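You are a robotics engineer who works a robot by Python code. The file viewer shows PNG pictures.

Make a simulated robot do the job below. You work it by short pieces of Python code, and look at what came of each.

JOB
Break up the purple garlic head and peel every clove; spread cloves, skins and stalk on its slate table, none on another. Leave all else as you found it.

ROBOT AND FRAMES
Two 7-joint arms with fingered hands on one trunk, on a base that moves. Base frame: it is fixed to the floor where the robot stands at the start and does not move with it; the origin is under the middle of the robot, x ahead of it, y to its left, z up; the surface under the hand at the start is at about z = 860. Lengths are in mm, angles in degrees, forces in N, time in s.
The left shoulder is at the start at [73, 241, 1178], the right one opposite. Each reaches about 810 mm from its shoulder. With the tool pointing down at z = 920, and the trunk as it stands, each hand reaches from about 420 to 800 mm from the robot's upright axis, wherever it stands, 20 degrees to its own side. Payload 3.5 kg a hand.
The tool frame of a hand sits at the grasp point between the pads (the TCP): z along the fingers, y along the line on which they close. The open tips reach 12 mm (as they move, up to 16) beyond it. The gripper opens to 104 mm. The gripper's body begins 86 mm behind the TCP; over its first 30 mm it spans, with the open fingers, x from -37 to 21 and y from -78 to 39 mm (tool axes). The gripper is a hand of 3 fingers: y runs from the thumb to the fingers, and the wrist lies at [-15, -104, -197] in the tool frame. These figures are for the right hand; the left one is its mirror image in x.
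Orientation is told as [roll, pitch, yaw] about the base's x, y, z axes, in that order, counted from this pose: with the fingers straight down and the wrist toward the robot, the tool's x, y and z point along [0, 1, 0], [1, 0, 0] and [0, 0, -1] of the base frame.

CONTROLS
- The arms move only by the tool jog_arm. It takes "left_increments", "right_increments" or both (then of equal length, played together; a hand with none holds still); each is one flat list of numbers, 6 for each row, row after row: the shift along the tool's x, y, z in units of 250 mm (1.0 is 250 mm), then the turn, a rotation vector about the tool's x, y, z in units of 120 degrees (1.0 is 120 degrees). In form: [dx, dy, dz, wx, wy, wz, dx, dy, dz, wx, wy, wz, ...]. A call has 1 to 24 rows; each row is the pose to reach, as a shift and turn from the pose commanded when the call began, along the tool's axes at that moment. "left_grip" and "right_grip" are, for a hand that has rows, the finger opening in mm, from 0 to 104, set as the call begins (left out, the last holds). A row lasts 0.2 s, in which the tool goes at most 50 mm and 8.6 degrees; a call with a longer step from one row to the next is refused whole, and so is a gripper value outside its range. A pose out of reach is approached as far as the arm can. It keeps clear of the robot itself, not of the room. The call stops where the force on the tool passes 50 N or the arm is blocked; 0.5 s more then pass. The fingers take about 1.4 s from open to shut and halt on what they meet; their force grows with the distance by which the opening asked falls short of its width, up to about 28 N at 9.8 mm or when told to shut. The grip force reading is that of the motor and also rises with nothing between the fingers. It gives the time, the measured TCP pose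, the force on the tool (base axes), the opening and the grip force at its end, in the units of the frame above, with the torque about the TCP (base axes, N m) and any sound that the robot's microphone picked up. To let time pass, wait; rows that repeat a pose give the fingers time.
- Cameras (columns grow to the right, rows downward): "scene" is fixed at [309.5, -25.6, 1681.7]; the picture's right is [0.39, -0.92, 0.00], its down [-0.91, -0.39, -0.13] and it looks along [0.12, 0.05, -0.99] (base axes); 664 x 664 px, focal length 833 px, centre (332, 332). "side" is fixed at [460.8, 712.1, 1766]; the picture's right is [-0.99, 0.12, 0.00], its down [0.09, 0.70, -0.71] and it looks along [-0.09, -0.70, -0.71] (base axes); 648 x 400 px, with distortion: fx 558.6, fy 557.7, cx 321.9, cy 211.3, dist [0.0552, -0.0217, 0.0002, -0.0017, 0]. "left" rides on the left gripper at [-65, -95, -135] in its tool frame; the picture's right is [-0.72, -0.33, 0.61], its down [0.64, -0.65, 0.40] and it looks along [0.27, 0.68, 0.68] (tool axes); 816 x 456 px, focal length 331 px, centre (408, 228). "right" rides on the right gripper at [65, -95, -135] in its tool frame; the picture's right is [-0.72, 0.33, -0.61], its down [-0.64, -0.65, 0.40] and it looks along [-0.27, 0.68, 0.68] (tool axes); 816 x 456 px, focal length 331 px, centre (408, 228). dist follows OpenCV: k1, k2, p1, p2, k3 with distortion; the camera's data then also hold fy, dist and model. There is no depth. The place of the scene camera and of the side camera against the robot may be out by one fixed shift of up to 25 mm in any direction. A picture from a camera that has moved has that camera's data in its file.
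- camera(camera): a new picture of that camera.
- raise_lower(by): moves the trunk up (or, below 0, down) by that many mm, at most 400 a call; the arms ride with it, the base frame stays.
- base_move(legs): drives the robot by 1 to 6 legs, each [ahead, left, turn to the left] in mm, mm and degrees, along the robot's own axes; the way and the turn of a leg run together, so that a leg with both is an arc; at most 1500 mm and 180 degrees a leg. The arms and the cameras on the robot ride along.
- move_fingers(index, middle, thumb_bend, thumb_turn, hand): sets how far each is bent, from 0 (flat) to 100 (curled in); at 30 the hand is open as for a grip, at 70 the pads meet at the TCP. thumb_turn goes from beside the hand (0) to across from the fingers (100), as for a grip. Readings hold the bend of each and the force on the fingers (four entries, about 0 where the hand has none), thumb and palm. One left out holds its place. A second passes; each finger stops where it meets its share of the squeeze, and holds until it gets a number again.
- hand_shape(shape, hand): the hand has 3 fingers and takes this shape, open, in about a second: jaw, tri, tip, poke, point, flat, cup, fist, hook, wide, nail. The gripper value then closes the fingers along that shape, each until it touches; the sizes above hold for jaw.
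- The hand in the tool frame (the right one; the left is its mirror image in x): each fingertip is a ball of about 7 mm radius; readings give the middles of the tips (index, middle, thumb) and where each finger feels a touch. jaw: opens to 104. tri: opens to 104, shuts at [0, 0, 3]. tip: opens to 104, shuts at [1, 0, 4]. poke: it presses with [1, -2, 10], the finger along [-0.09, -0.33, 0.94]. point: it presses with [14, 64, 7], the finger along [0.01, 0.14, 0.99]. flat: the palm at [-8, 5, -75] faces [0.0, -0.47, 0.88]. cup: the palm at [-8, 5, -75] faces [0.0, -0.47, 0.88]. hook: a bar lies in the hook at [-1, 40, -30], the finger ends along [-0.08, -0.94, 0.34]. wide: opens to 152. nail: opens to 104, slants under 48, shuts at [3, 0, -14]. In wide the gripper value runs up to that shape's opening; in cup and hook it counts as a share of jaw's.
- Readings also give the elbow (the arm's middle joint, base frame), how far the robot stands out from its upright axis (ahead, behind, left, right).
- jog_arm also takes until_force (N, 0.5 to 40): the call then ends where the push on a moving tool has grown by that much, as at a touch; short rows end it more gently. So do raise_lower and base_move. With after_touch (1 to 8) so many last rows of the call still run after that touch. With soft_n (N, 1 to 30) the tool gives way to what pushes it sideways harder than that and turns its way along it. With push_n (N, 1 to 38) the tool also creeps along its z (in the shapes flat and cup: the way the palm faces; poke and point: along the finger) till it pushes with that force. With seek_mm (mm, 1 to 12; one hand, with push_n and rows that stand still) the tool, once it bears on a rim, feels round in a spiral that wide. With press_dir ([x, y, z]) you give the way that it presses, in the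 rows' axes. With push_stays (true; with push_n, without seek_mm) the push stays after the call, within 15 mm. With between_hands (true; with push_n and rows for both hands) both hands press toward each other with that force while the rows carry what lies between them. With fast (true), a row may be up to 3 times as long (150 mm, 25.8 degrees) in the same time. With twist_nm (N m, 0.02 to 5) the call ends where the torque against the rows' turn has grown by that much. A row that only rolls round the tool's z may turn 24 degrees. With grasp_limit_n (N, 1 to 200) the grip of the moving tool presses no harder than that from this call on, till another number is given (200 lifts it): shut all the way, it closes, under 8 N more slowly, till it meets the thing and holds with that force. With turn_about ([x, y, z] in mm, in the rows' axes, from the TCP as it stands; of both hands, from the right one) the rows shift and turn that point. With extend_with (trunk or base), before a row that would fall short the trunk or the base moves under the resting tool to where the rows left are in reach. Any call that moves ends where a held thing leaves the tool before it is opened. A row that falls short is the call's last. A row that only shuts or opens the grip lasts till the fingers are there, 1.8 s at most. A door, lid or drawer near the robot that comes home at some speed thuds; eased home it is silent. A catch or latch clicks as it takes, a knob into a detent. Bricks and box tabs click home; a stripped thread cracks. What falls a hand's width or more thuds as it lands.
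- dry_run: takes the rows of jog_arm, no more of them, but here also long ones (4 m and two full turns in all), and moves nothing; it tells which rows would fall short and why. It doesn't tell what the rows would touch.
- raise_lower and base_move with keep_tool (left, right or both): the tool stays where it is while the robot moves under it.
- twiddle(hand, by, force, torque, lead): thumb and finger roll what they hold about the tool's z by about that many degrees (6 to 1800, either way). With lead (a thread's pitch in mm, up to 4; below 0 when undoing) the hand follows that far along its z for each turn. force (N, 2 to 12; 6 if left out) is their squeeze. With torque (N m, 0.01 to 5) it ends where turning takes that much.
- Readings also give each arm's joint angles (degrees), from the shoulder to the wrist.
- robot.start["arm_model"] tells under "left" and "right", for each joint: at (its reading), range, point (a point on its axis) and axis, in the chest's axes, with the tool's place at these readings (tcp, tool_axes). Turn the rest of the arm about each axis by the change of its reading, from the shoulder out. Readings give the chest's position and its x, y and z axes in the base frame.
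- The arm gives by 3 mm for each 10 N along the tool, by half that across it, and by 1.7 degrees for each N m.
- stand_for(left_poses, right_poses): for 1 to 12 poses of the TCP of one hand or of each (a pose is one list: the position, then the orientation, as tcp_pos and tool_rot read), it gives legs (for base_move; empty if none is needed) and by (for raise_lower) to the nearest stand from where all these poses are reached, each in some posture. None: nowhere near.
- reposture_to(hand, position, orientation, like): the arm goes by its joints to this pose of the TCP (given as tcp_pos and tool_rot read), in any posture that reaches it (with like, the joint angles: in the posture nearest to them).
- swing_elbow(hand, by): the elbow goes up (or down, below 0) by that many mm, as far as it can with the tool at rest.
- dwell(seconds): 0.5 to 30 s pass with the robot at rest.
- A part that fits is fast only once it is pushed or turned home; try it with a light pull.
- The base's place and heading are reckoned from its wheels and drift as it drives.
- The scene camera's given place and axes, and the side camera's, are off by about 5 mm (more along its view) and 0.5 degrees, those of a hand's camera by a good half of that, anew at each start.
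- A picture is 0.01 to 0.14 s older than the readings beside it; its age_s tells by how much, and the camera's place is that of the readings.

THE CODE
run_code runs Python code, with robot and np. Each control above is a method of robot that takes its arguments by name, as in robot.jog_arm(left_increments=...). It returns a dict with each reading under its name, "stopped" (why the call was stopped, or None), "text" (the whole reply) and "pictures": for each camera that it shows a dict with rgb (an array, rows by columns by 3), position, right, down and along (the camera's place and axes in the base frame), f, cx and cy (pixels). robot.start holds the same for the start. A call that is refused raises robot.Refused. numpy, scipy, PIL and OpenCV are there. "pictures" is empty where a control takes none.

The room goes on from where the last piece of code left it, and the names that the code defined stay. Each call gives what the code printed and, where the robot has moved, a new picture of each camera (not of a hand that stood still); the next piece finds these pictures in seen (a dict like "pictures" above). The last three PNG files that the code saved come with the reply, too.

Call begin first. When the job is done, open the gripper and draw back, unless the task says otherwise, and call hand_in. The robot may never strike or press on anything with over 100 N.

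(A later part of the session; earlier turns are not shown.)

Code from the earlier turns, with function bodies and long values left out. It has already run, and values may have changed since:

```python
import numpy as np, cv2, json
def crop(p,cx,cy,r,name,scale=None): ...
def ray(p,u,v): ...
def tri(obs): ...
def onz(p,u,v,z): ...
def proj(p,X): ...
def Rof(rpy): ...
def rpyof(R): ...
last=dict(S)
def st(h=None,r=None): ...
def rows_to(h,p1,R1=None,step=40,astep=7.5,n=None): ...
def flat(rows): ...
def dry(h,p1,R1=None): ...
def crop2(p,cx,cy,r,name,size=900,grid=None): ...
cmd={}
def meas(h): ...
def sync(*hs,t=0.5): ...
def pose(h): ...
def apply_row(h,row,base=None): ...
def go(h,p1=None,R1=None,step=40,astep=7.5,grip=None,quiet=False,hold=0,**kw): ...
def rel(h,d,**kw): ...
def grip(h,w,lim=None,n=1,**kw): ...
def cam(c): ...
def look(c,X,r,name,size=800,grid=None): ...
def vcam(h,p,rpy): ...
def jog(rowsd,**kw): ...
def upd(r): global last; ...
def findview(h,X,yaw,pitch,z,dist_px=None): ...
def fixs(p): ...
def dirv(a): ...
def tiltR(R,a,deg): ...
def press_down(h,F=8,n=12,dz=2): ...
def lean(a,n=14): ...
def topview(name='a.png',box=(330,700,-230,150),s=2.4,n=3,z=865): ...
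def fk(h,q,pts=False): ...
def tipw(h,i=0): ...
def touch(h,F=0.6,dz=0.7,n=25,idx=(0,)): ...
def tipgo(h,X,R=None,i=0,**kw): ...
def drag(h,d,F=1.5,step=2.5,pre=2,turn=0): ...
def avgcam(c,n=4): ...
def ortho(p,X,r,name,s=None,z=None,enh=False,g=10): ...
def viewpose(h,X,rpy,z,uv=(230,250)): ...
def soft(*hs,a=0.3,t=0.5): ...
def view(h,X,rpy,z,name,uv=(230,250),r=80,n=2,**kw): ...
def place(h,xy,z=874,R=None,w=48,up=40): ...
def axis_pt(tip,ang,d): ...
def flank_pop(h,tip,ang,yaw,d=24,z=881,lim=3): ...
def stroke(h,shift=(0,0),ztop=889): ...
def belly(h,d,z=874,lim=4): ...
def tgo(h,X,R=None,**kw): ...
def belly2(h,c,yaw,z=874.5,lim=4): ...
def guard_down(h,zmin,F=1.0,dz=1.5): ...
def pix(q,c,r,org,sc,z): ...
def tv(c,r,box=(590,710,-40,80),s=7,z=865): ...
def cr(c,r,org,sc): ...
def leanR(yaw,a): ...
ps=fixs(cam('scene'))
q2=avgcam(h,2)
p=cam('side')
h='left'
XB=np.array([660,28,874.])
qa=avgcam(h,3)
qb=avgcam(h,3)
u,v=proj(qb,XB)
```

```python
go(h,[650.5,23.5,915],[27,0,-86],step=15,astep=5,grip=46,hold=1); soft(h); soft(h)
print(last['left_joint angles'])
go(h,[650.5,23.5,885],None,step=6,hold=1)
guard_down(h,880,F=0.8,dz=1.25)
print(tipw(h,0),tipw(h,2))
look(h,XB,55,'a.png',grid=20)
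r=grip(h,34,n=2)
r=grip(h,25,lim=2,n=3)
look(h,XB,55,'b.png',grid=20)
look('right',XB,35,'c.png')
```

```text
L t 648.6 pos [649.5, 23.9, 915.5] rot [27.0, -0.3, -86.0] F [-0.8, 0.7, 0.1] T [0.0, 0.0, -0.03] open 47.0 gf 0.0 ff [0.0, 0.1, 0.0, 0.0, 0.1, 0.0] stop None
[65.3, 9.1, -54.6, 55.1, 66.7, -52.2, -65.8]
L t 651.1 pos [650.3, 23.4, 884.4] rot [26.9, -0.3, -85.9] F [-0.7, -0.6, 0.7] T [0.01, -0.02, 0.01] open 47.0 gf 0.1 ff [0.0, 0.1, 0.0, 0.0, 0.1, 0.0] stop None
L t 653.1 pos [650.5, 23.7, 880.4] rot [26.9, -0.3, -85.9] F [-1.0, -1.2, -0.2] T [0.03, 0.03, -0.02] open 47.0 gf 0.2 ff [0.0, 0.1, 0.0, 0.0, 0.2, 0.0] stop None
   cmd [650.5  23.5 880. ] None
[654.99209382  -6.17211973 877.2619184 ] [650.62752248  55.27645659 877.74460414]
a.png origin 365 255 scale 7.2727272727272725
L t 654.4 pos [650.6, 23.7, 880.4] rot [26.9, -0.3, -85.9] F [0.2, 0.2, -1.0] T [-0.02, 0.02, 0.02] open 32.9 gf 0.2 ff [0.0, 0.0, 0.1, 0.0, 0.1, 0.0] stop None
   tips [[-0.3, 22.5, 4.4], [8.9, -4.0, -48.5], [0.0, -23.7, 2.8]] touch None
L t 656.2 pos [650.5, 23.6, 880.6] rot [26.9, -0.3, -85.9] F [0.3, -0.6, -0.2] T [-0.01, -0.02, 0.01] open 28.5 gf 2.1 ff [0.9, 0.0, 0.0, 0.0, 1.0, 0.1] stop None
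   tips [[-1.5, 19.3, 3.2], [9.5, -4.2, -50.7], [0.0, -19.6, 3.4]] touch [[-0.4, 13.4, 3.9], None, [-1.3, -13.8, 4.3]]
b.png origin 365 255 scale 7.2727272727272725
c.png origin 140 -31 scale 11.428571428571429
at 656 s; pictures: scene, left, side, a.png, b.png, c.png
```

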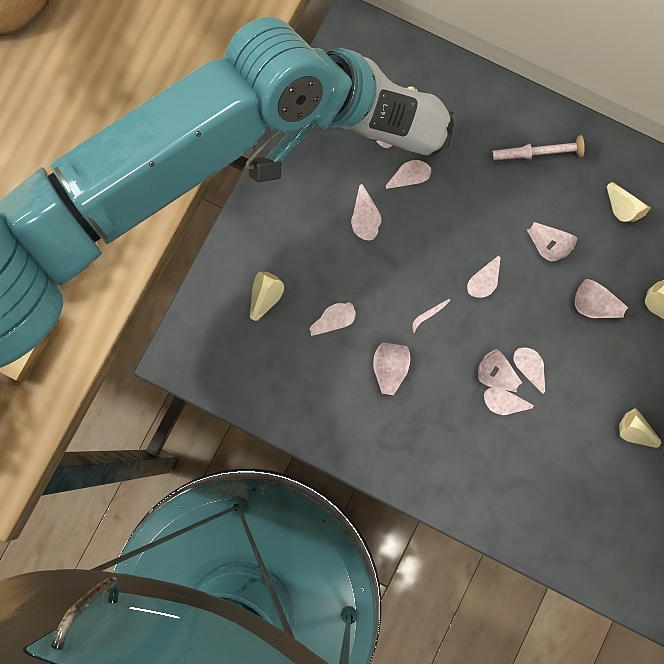

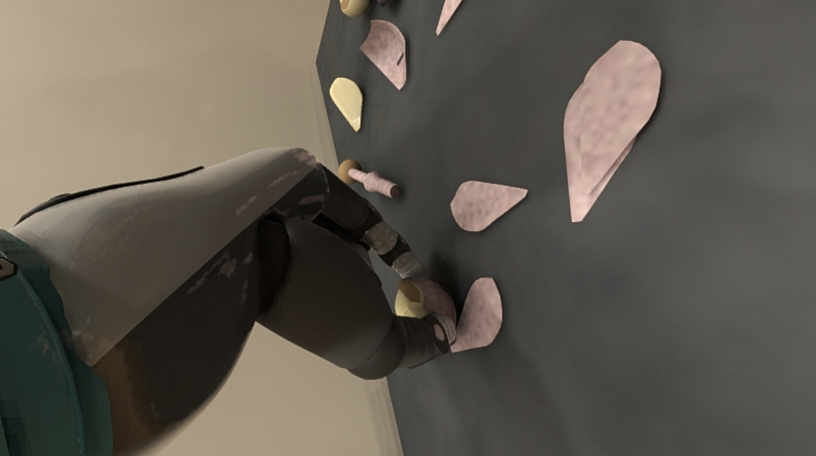

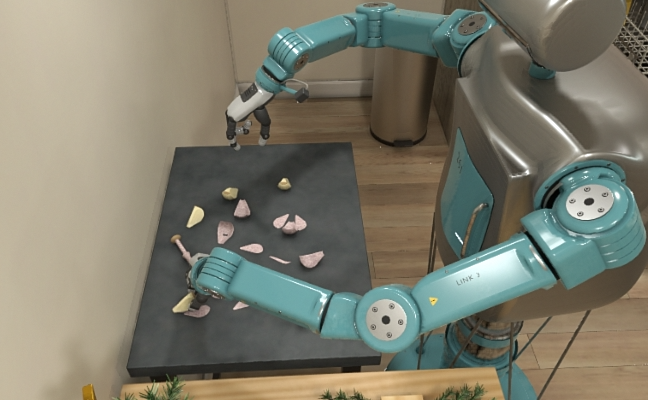

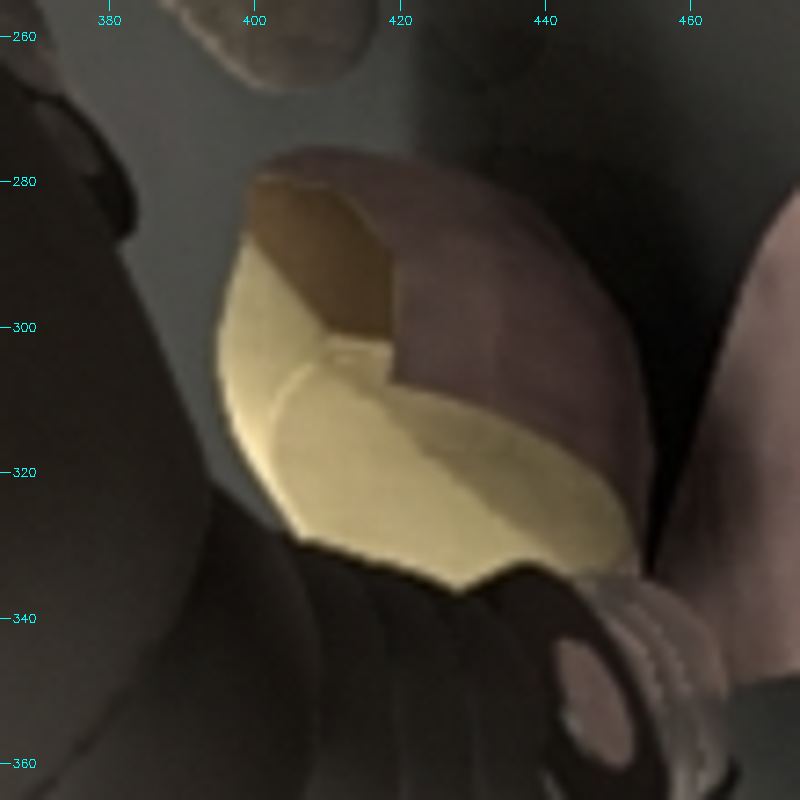

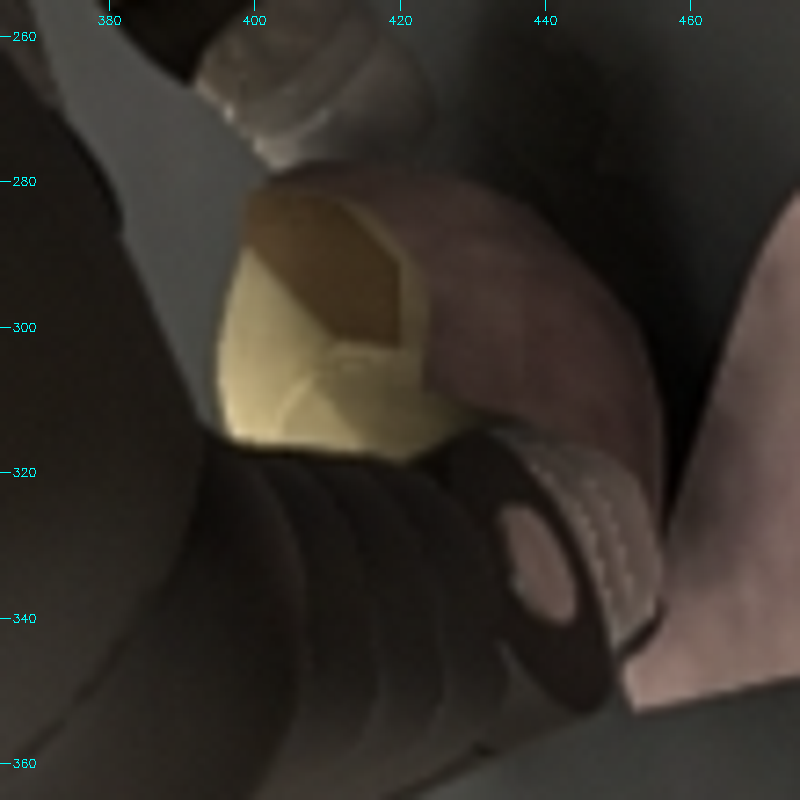

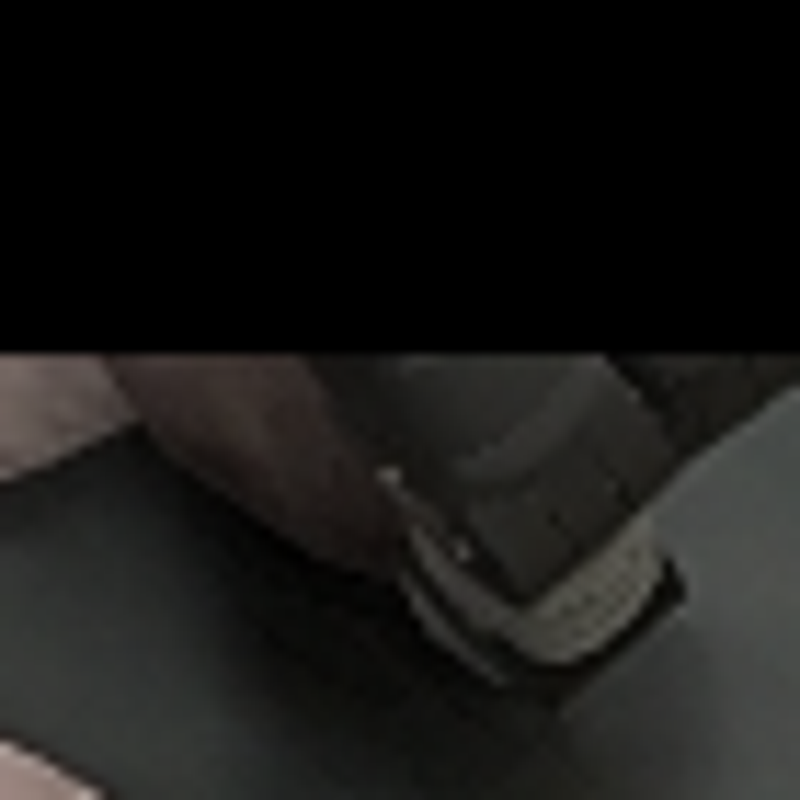

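```python
r=grip(h,22,lim=3.5,n=3)
if not r['stopped']:
    r=go(h,cmd[h][0]+[0,0,9],None,step=1.5)
    look(h,XB,55,'a.png',grid=20)
if not r['stopped']:
    r=go(h,cmd[h][0]+[0,0,22],None,step=3)
    look(h,XB+[0,0,15],70,'b.png',grid=20)
    p=cam('side'); u,v=proj(p,XB); crop2(p,u,v,35,'c.png')
```

```text
L t 657.0 pos [650.5, 23.7, 880.8] rot [26.9, -0.3, -85.9] F [-0.8, 0.8, 2.0] T [0.0, 0.01, -0.01] open 25.3 gf 3.4 ff [2.4, 0.0, 0.0, 0.1, 2.7, 0.1] stop None
   tips [[-0.1, 18.3, 4.3], [9.2, -4.1, -53.7], [0.0, -19.1, 3.3]] touch [[0.7, 12.9, 3.6], None, [-0.4, -12.9, 4.4]]
   NOTE 658.4 ['stopped in row 5 (left hand): the held thing left the tool; the commanded pose is now the measured one']
L t 658.4 pos [650.5, 24.5, 884.9] rot [26.9, -0.3, -85.9] F [0.0, 0.2, -0.5] T [0.0, -0.01, -0.04] open 22.1 gf 0.1 ff [0.0, 0.1, 0.0, 0.0, 0.0, 0.0] stop stopped in row 5 (left hand): the held thing left the tool; the commanded pose is now the measured one
a.png origin 372 255 scale 7.2727272727272725
at 658 s; pictures: scene, left, side, a.png
```

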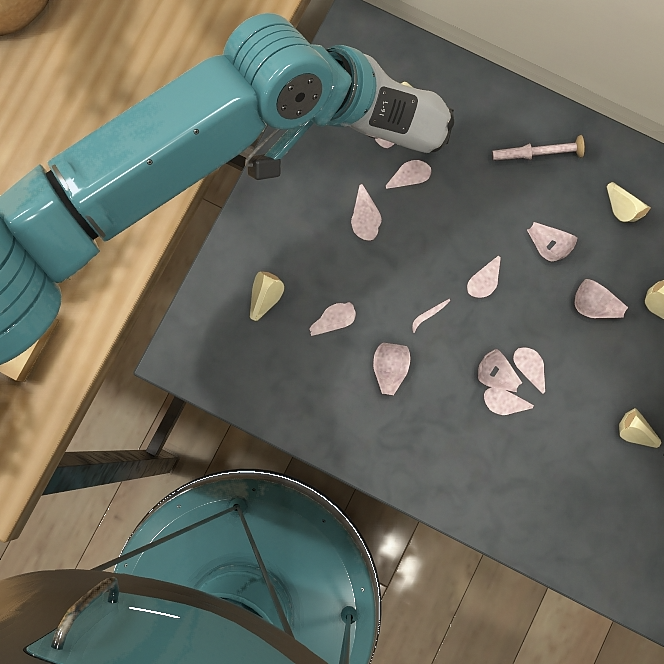

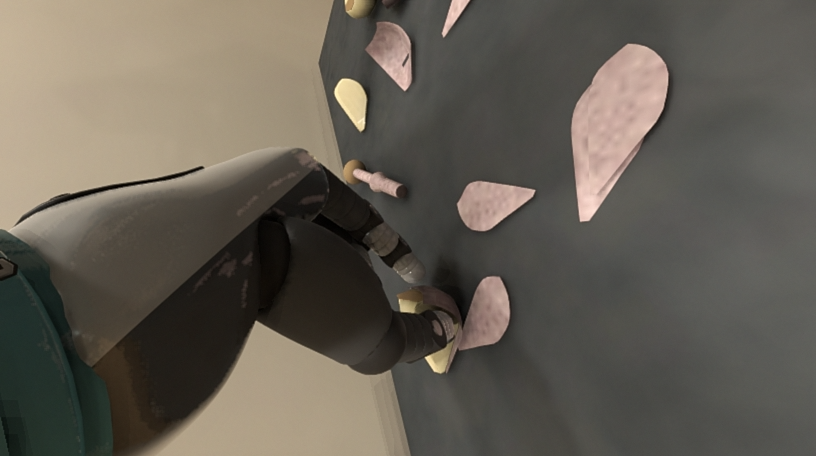

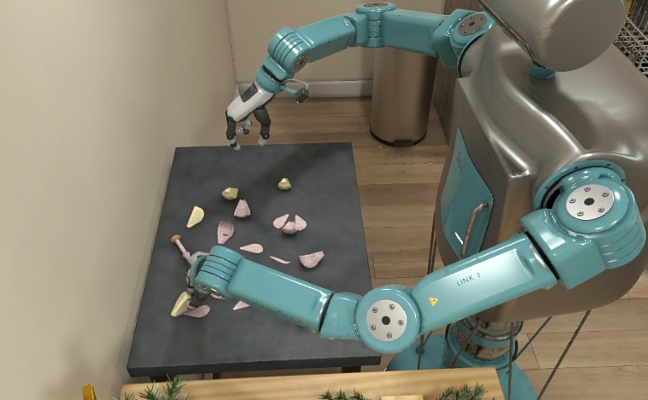

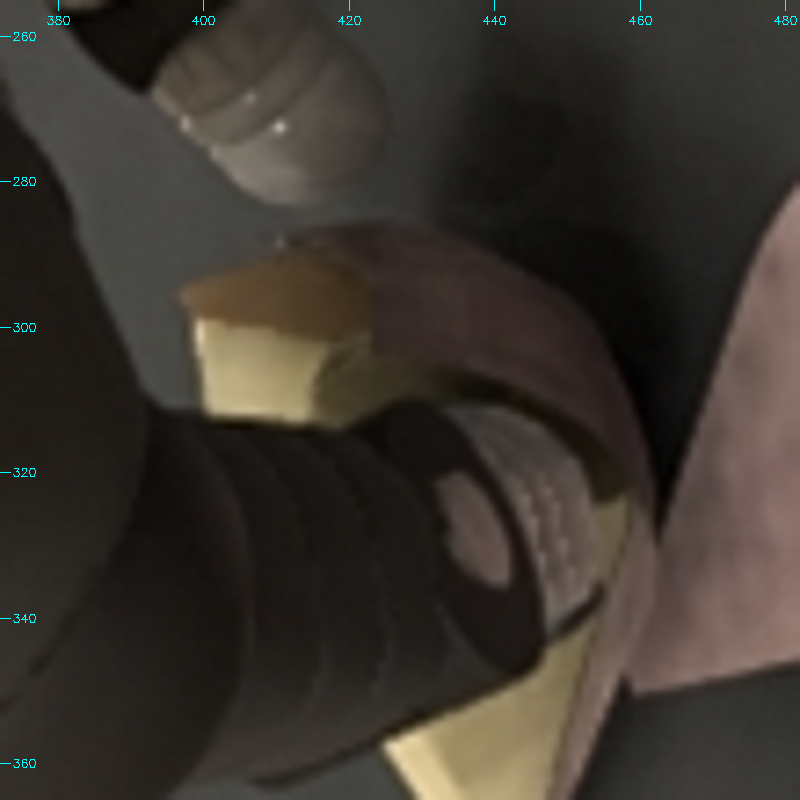

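```python
grip(h,40,n=2)
rel(h,[-5,0,40],step=8)
go(h,[630,80,935],[10,0,-55],step=20,astep=5); soft(h)
XB=np.array([662,30,874.])
qa=avgcam(h,3); qa['rgb']=qa['rgb'].astype(np.uint8); u,v=proj(qa,XB); crop2(qa,u,v,45,'a.png',grid=20)
topview('b.png',box=(590,710,-40,80),s=7)
p=cam('side'); u,v=proj(p,XB); crop2(p,u,v,30,'c.png')
```

```text
L t 659.3 pos [650.5, 24.7, 884.8] rot [26.9, -0.3, -85.9] F [-0.3, 0.6, 0.2] T [-0.01, -0.02, 0.02] open 37.8 gf 0.1 ff [0.0, 0.0, 0.0, 0.1, 0.0, 0.0] stop None
   tips [[-0.1, 27.1, 4.3], [8.5, -4.3, -48.1], [-0.2, -28.2, 2.5]] touch None
L t 661.0 pos [644.7, 22.2, 924.6] rot [26.9, -0.3, -85.9] F [-0.4, 0.0, 0.2] T [0.02, 0.01, 0.01] open 38.1 gf 0.2 ff [0.0, 0.1, 0.1, 0.0, 0.0, 0.0] stop None
L t 663.1 pos [630.4, 80.4, 935.9] rot [10.0, 0.0, -55.2] F [0.5, 0.1, -0.8] T [-0.01, -0.01, -0.01] open 38.1 gf 0.1 ff [0.0, 0.0, 0.0, 0.1, 0.1, 0.0] stop None
a.png origin 402 195 scale 10.0
c.png origin 146 269 scale 15.0
at 664 s; pictures: scene, left, side, a.png, b.png, c.png
```

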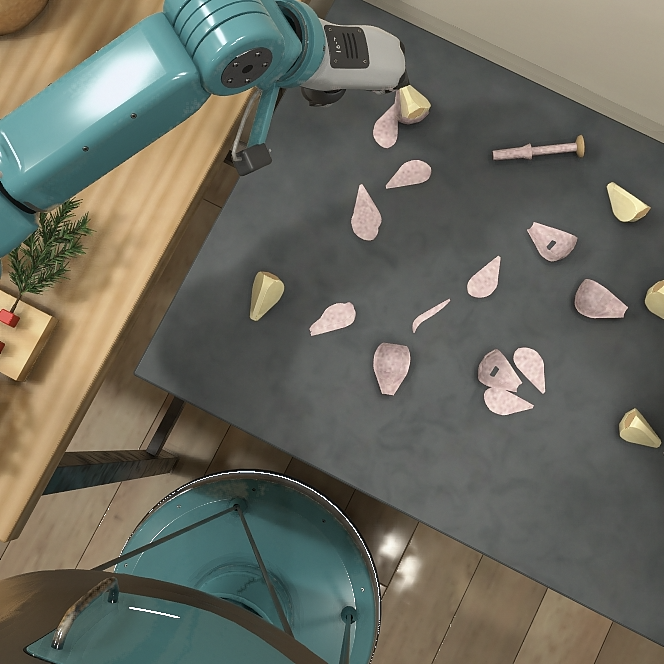

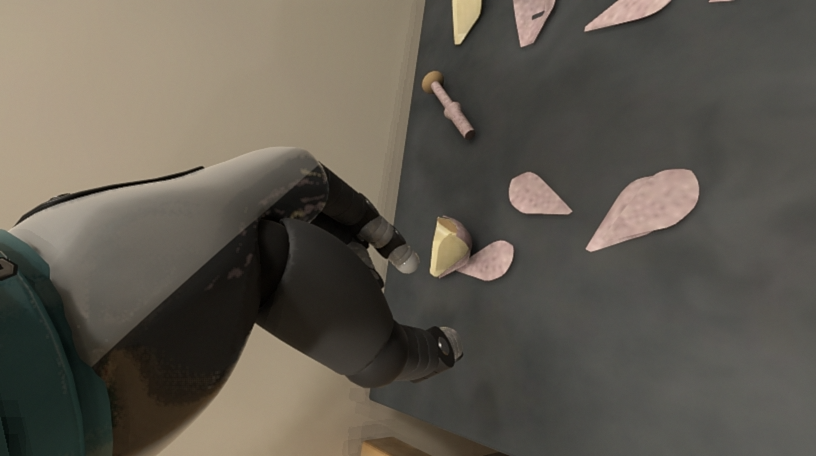

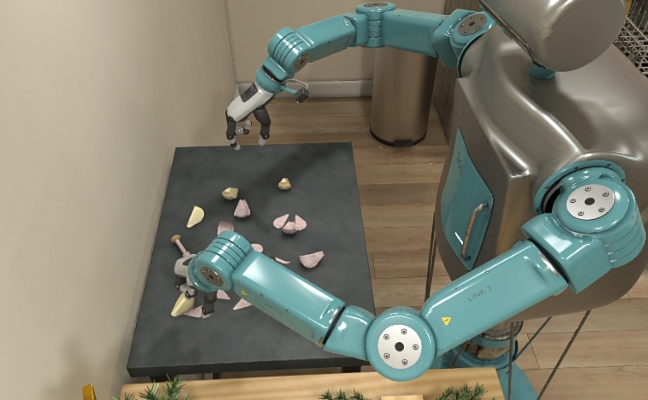

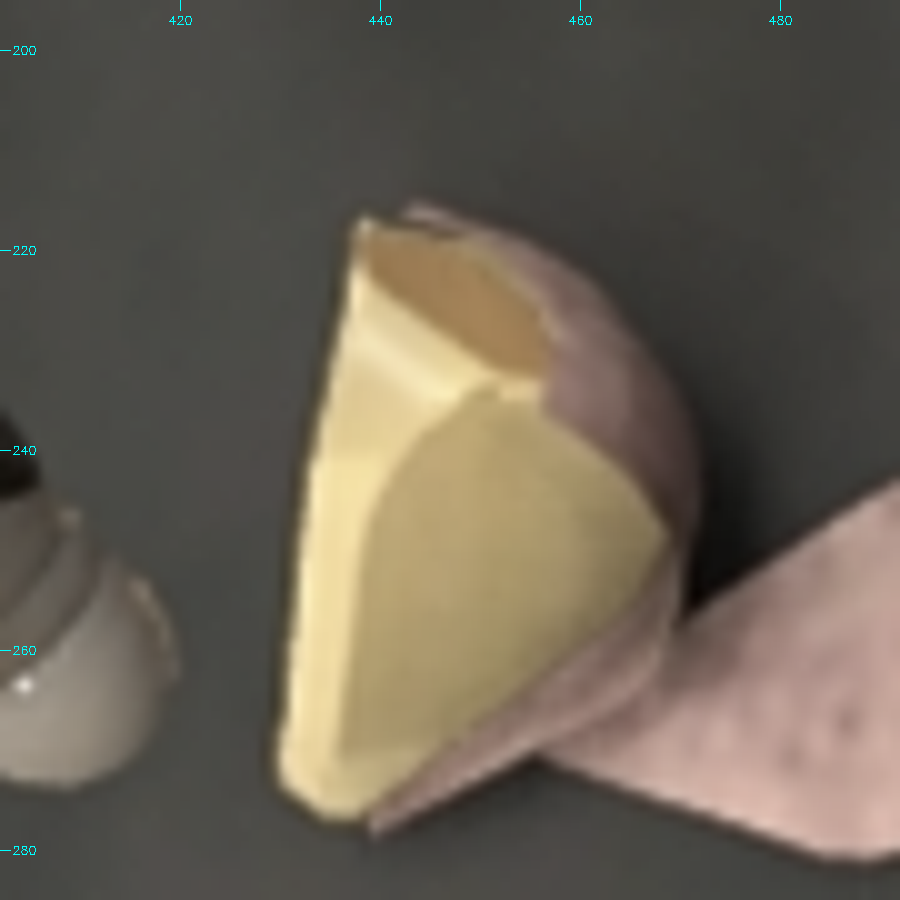

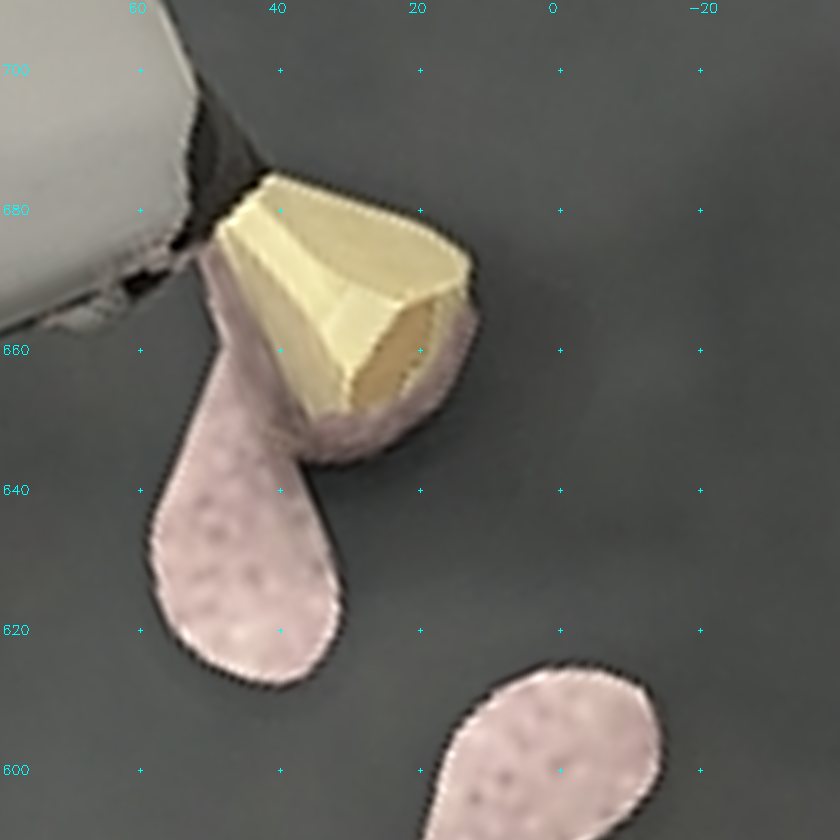

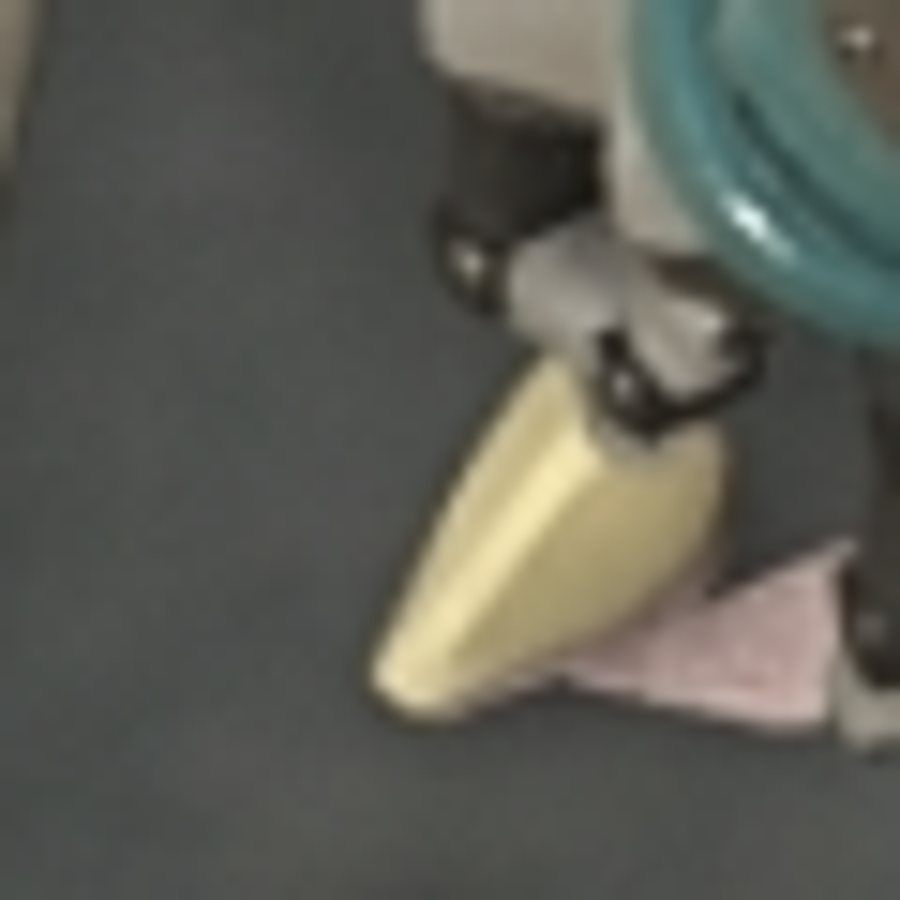

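```python
go(h,[660.5,24.5,915],[22,0,-55],step=15,astep=5,grip=44,hold=1); soft(h); soft(h)
print(last['left_joint angles'])
go(h,[660.5,24.5,884],None,step=6,hold=1)
guard_down(h,877.5,F=0.8,dz=1.3)
print(tipw(h,0),tipw(h,2))
look(h,XB,55,'a.png',grid=20)
r=grip(h,33,n=2)
r=grip(h,24,lim=2,n=3)
look(h,XB,55,'b.png',grid=20)
look('right',XB,35,'c.png')
```

```text
L t 665.0 pos [660.1, 23.0, 914.5] rot [21.8, 0.2, -55.1] F [-0.6, -0.1, -1.3] T [0.01, -0.01, 0.02] open 42.4 gf 0.1 ff [0.0, 0.0, 0.0, 0.0, 0.0, 0.0] stop None
[65.8, 4.6, -56.8, 56.2, 38.8, -53.9, -19.2]
L t 667.6 pos [659.6, 23.7, 883.8] rot [21.8, 0.1, -55.2] F [0.3, -0.1, -0.1] T [-0.01, 0.0, 0.02] open 42.4 gf 0.1 ff [0.0, 0.0, 0.0, 0.0, 0.0, 0.0] stop None
L t 670.1 pos [660.4, 23.6, 877.6] rot [21.8, 0.0, -55.2] F [-0.5, -0.5, -0.6] T [0.0, 0.03, 0.0] open 42.4 gf 0.0 ff [0.0, 0.1, 0.1, 0.0, 0.0, 0.0] stop None
   cmd [660.5  24.5 877.5] None
[6.78269388e+02 4.59628290e-01 8.74201739e+02] [643.81660776  49.21730903 875.63160475]
a.png origin 364 248 scale 7.2727272727272725
L t 671.2 pos [660.4, 23.5, 877.6] rot [21.9, 0.0, -55.2] F [0.2, 0.8, -1.0] T [0.0, 0.03, 0.0] open 33.8 gf 0.0 ff [0.0, 0.0, 0.0, 0.1, 0.0, 0.1] stop None
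   tips [[0.3, 23.9, 3.7], [7.5, -4.0, -48.0], [-0.5, -24.6, 2.3]] touch None
L t 672.4 pos [660.4, 23.5, 877.6] rot [21.9, 0.0, -55.2] F [-0.6, -0.7, -0.6] T [0.01, 0.06, 0.01] open 24.4 gf 2.1 ff [0.8, 0.0, 0.0, 0.1, 1.1, 0.1] stop None
   tips [[0.1, 17.2, 3.0], [8.7, -2.6, -51.1], [0.1, -19.4, 2.8]] touch [[0.9, 11.0, 3.5], None, [-0.8, -13.7, 4.2]]
b.png origin 365 249 scale 7.2727272727272725
c.png origin 140 -33 scale 11.428571428571429
at 672 s; pictures: scene, left, side, a.png, b.png, c.png
```

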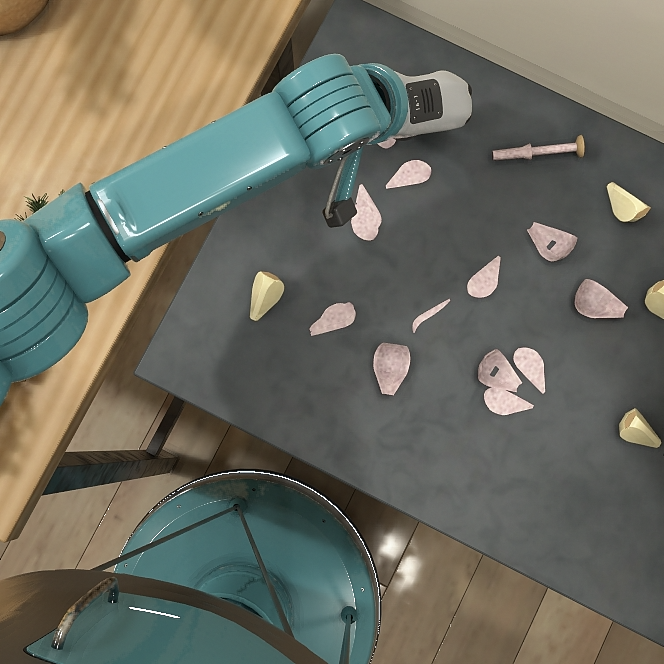

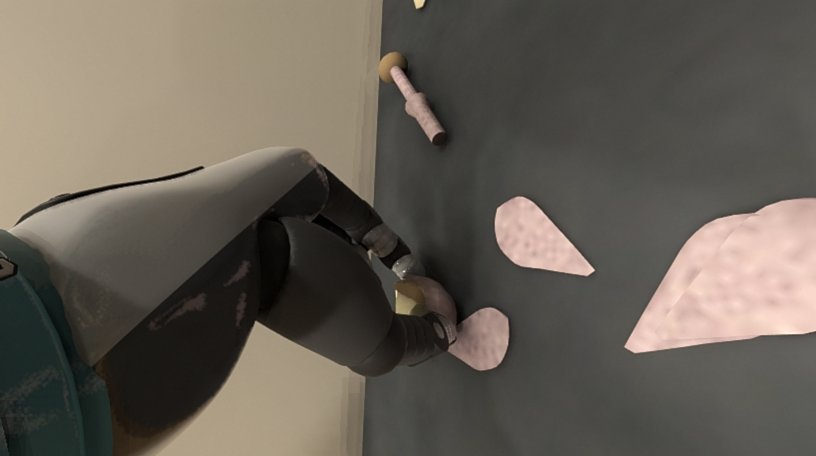

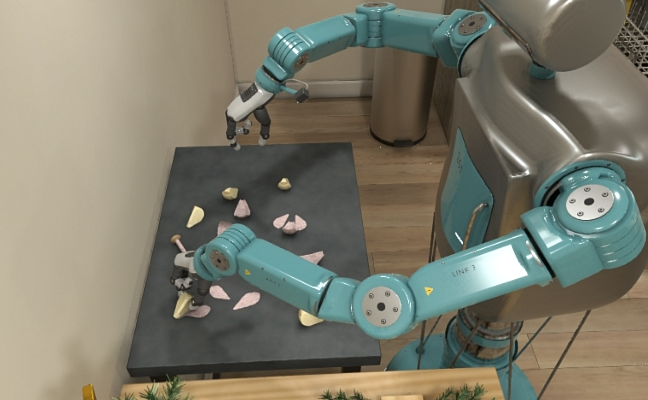

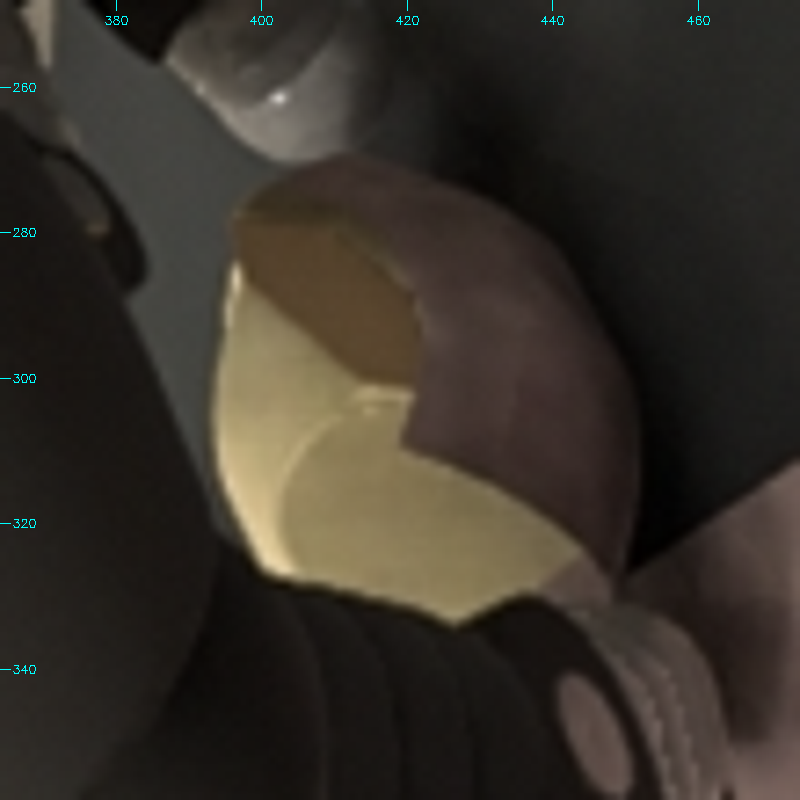

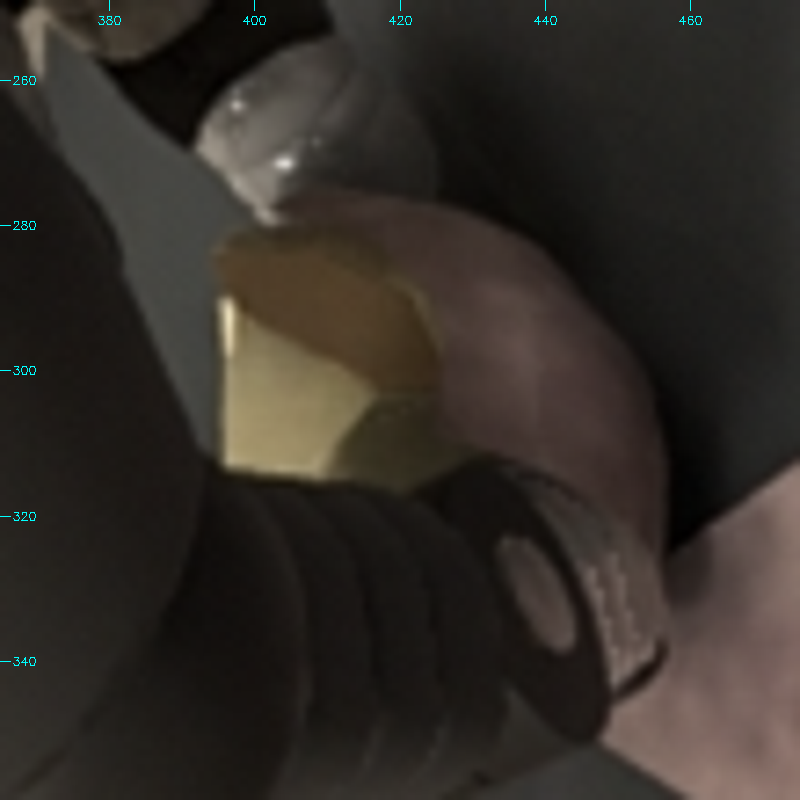

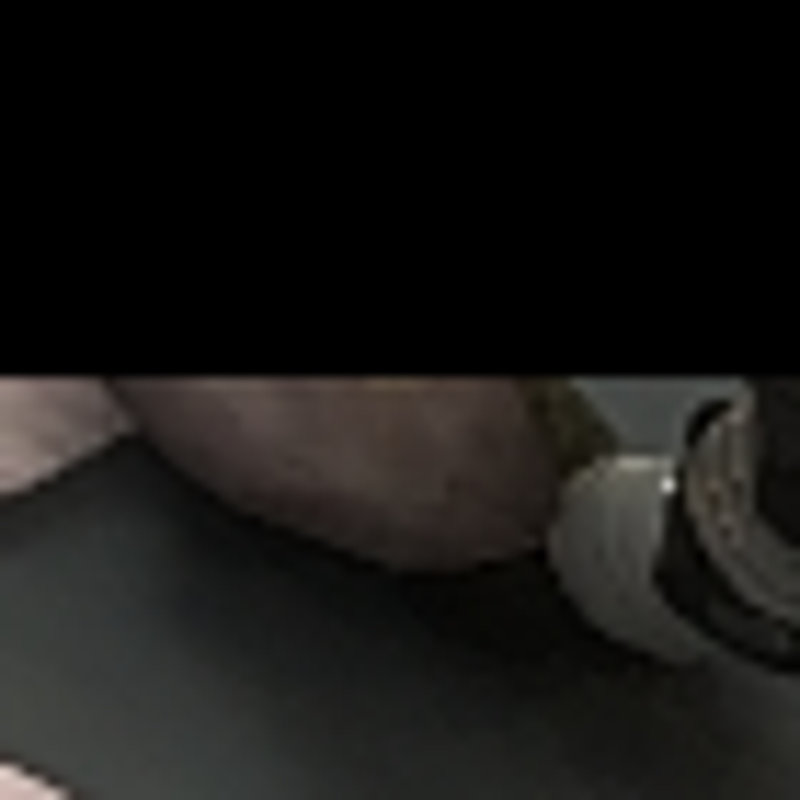

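```python
r=grip(h,12,lim=3,n=2)
if not r['stopped']:
    r=go(h,cmd[h][0]+[0,0,9],None,step=1.5)
    print(r['left_fingertips'],r.get('left_touch'))
    look(h,XB,55,'a.png',grid=20)
if not r['stopped']:
    r=go(h,cmd[h][0]+[0,0,22],None,step=3)
    look(h,XB+[0,0,15],70,'b.png',grid=20)
p=cam('side'); u,v=proj(p,XB); crop2(p,u,v,35,'c.png')
```

```text
L t 673.0 pos [660.4, 23.6, 877.6] rot [21.9, 0.0, -55.2] F [-0.3, -0.2, -0.4] T [-0.02, 0.0, 0.01] open 24.3 gf 2.7 ff [1.5, 0.1, 0.0, 0.0, 1.7, 0.0] stop None
   tips [[-0.7, 17.3, 3.9], [7.9, -2.7, -52.1], [-1.8, -18.8, 1.2]] touch [[1.2, 12.2, 4.4], None, [-1.1, -13.6, 3.9]]
L t 674.4 pos [660.4, 25.0, 886.4] rot [21.8, 0.0, -55.2] F [0.2, -0.6, -0.4] T [-0.01, 0.0, -0.01] open 23.2 gf 2.7 ff [1.6, 0.1, 0.0, 0.0, 1.9, 0.0] stop None
[[-1.5, 17.1, 2.5], [8.2, -3.4, -52.4], [-1.2, -18.5, 2.6]] [[2.0, 12.2, 3.3], None, [-0.3, -12.8, 3.0]]
a.png origin 377 248 scale 7.2727272727272725
L t 676.3 pos [659.6, 23.2, 909.2] rot [21.8, 0.0, -55.2] F [0.0, 0.5, -1.0] T [0.02, 0.03, -0.02] open 23.2 gf 3.1 ff [1.7, 0.0, 0.0, 0.1, 2.0, 0.0] stop None
b.png origin 373 235 scale 5.714285714285714
c.png origin 141 264 scale 12.857142857142858
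at 676 s; pictures: scene, left, side, a.png, b.png, c.png
```

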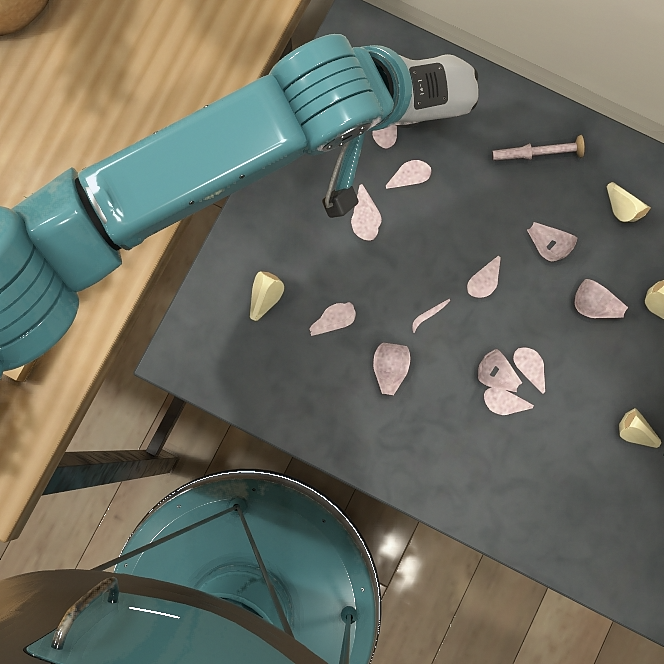

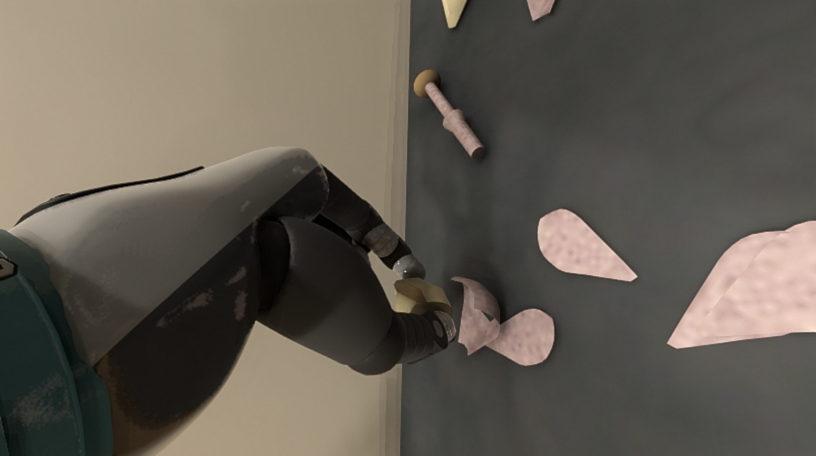

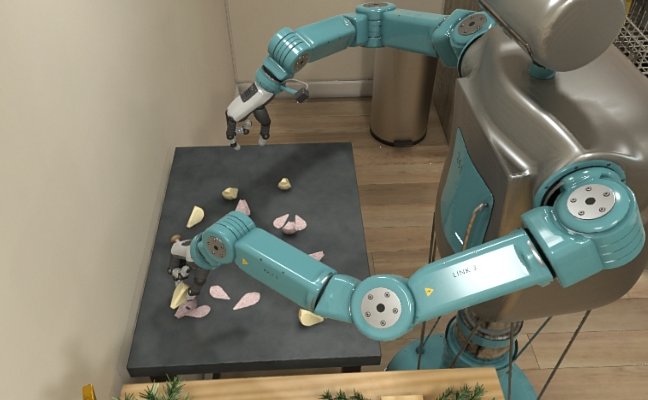

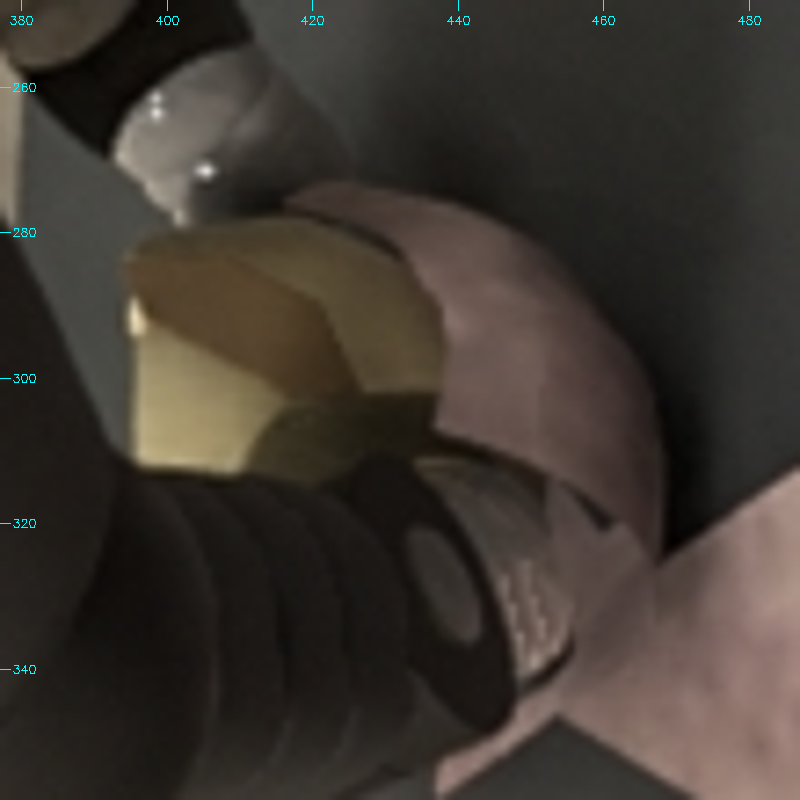

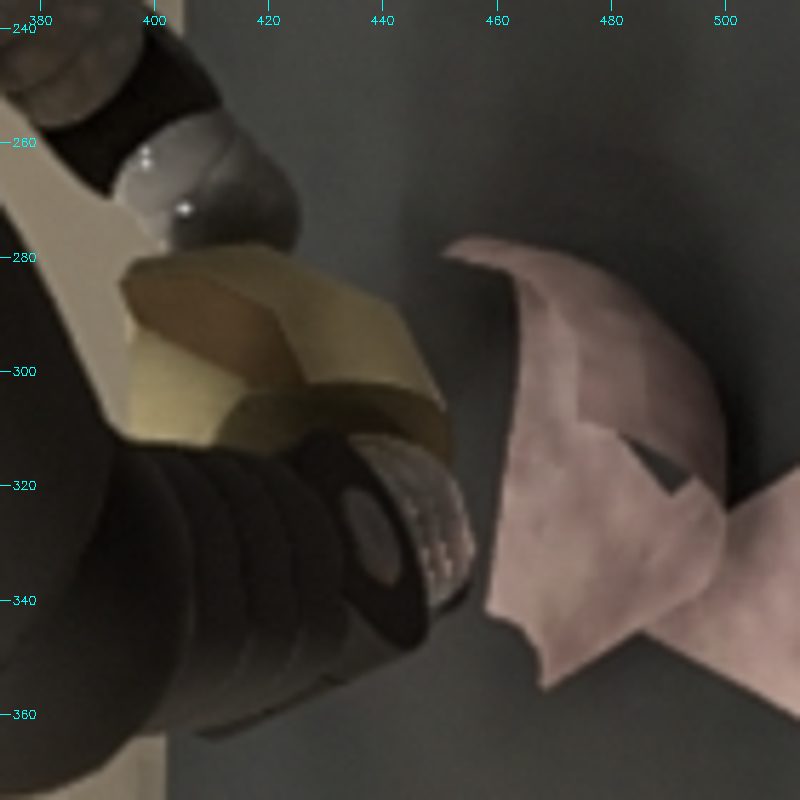

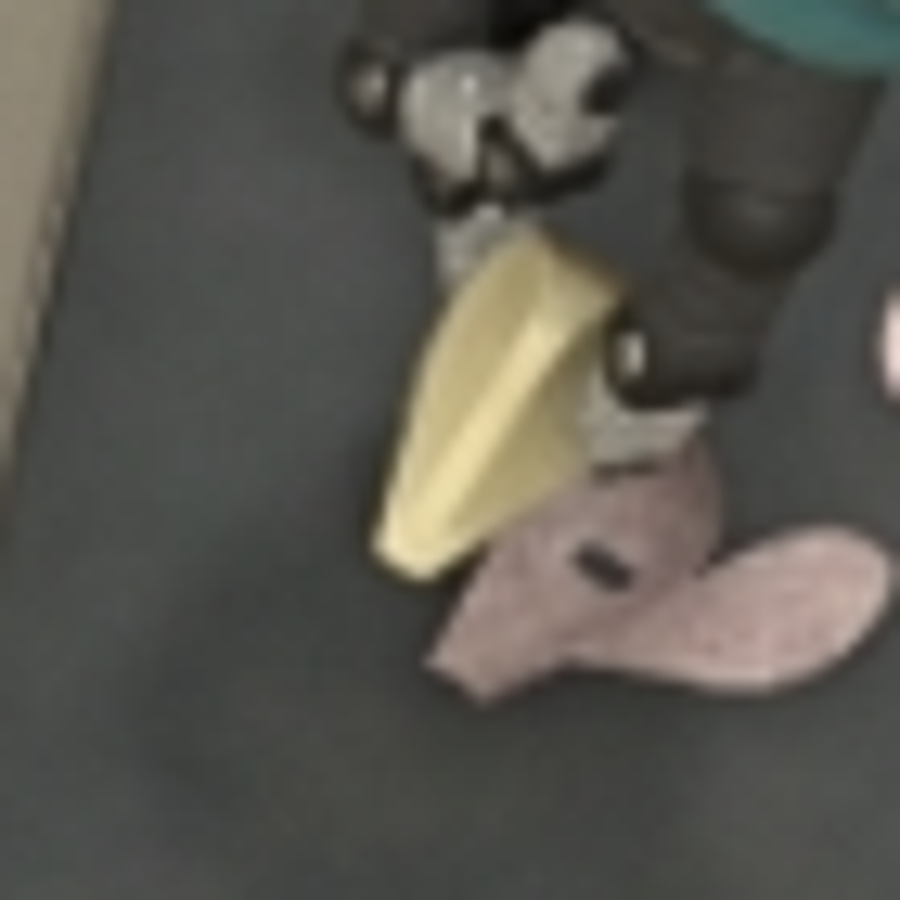

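```python
place(h,[610,103],z=877,w=44,up=45)
go(h,[450,170,1090],[0,0,-30],step=35)
topview('a.png',box=(360,720,-330,170),s=2.0)
```

```text
L t 678.2 pos [608.9, 103.0, 908.0] rot [21.7, 0.0, -55.2] F [0.7, 0.6, 1.2] T [0.03, 0.0, 0.0] open 23.1 gf 3.2 ff [1.5, 0.0, 0.0, 0.0, 1.8, 0.0] stop None
L t 679.9 pos [609.4, 103.3, 883.4] rot [21.7, 0.1, -55.2] F [-0.9, -0.3, -0.6] T [-0.01, 0.0, 0.01] open 23.1 gf 3.0 ff [1.5, 0.0, 0.0, 0.0, 1.7, 0.1] stop None
L t 683.6 pos [608.9, 102.7, 874.6] rot [21.7, 0.1, -55.1] F [-0.8, 1.3, 2.2] T [0.03, 0.02, -0.01] open 23.2 gf 3.7 ff [1.2, 0.0, 0.1, 0.0, 2.3, 0.1] stop None
cmd [610. 103. 874.]
L t 685.4 pos [610.2, 103.6, 874.7] rot [21.7, 0.0, -55.1] F [0.3, -0.3, 0.4] T [0.01, 0.01, -0.01] open 44.4 gf 0.1 ff [0.1, 0.1, 0.1, 0.0, 0.0, 0.0] stop None
   tips [[-0.5, 28.0, 4.0], [8.6, -3.1, -47.1], [0.0, -29.8, 3.3]] touch None
L t 687.1 pos [609.8, 101.9, 918.2] rot [21.8, 0.0, -55.2] F [-0.3, -0.2, 0.2] T [-0.03, -0.04, 0.0] open 44.4 gf 0.1 ff [0.1, 0.1, 0.0, 0.0, 0.0, 0.0] stop None
L t 689.0 pos [449.1, 169.0, 1088.3] rot [0.2, -0.1, -29.8] F [-0.2, -0.6, 0.0] T [0.0, -0.01, -0.04] open 44.4 gf 0.0 ff [0.0, 0.1, 0.0, 0.0, 0.1, 0.1] stop None
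at 689 s; pictures: scene, left, side, a.png
```

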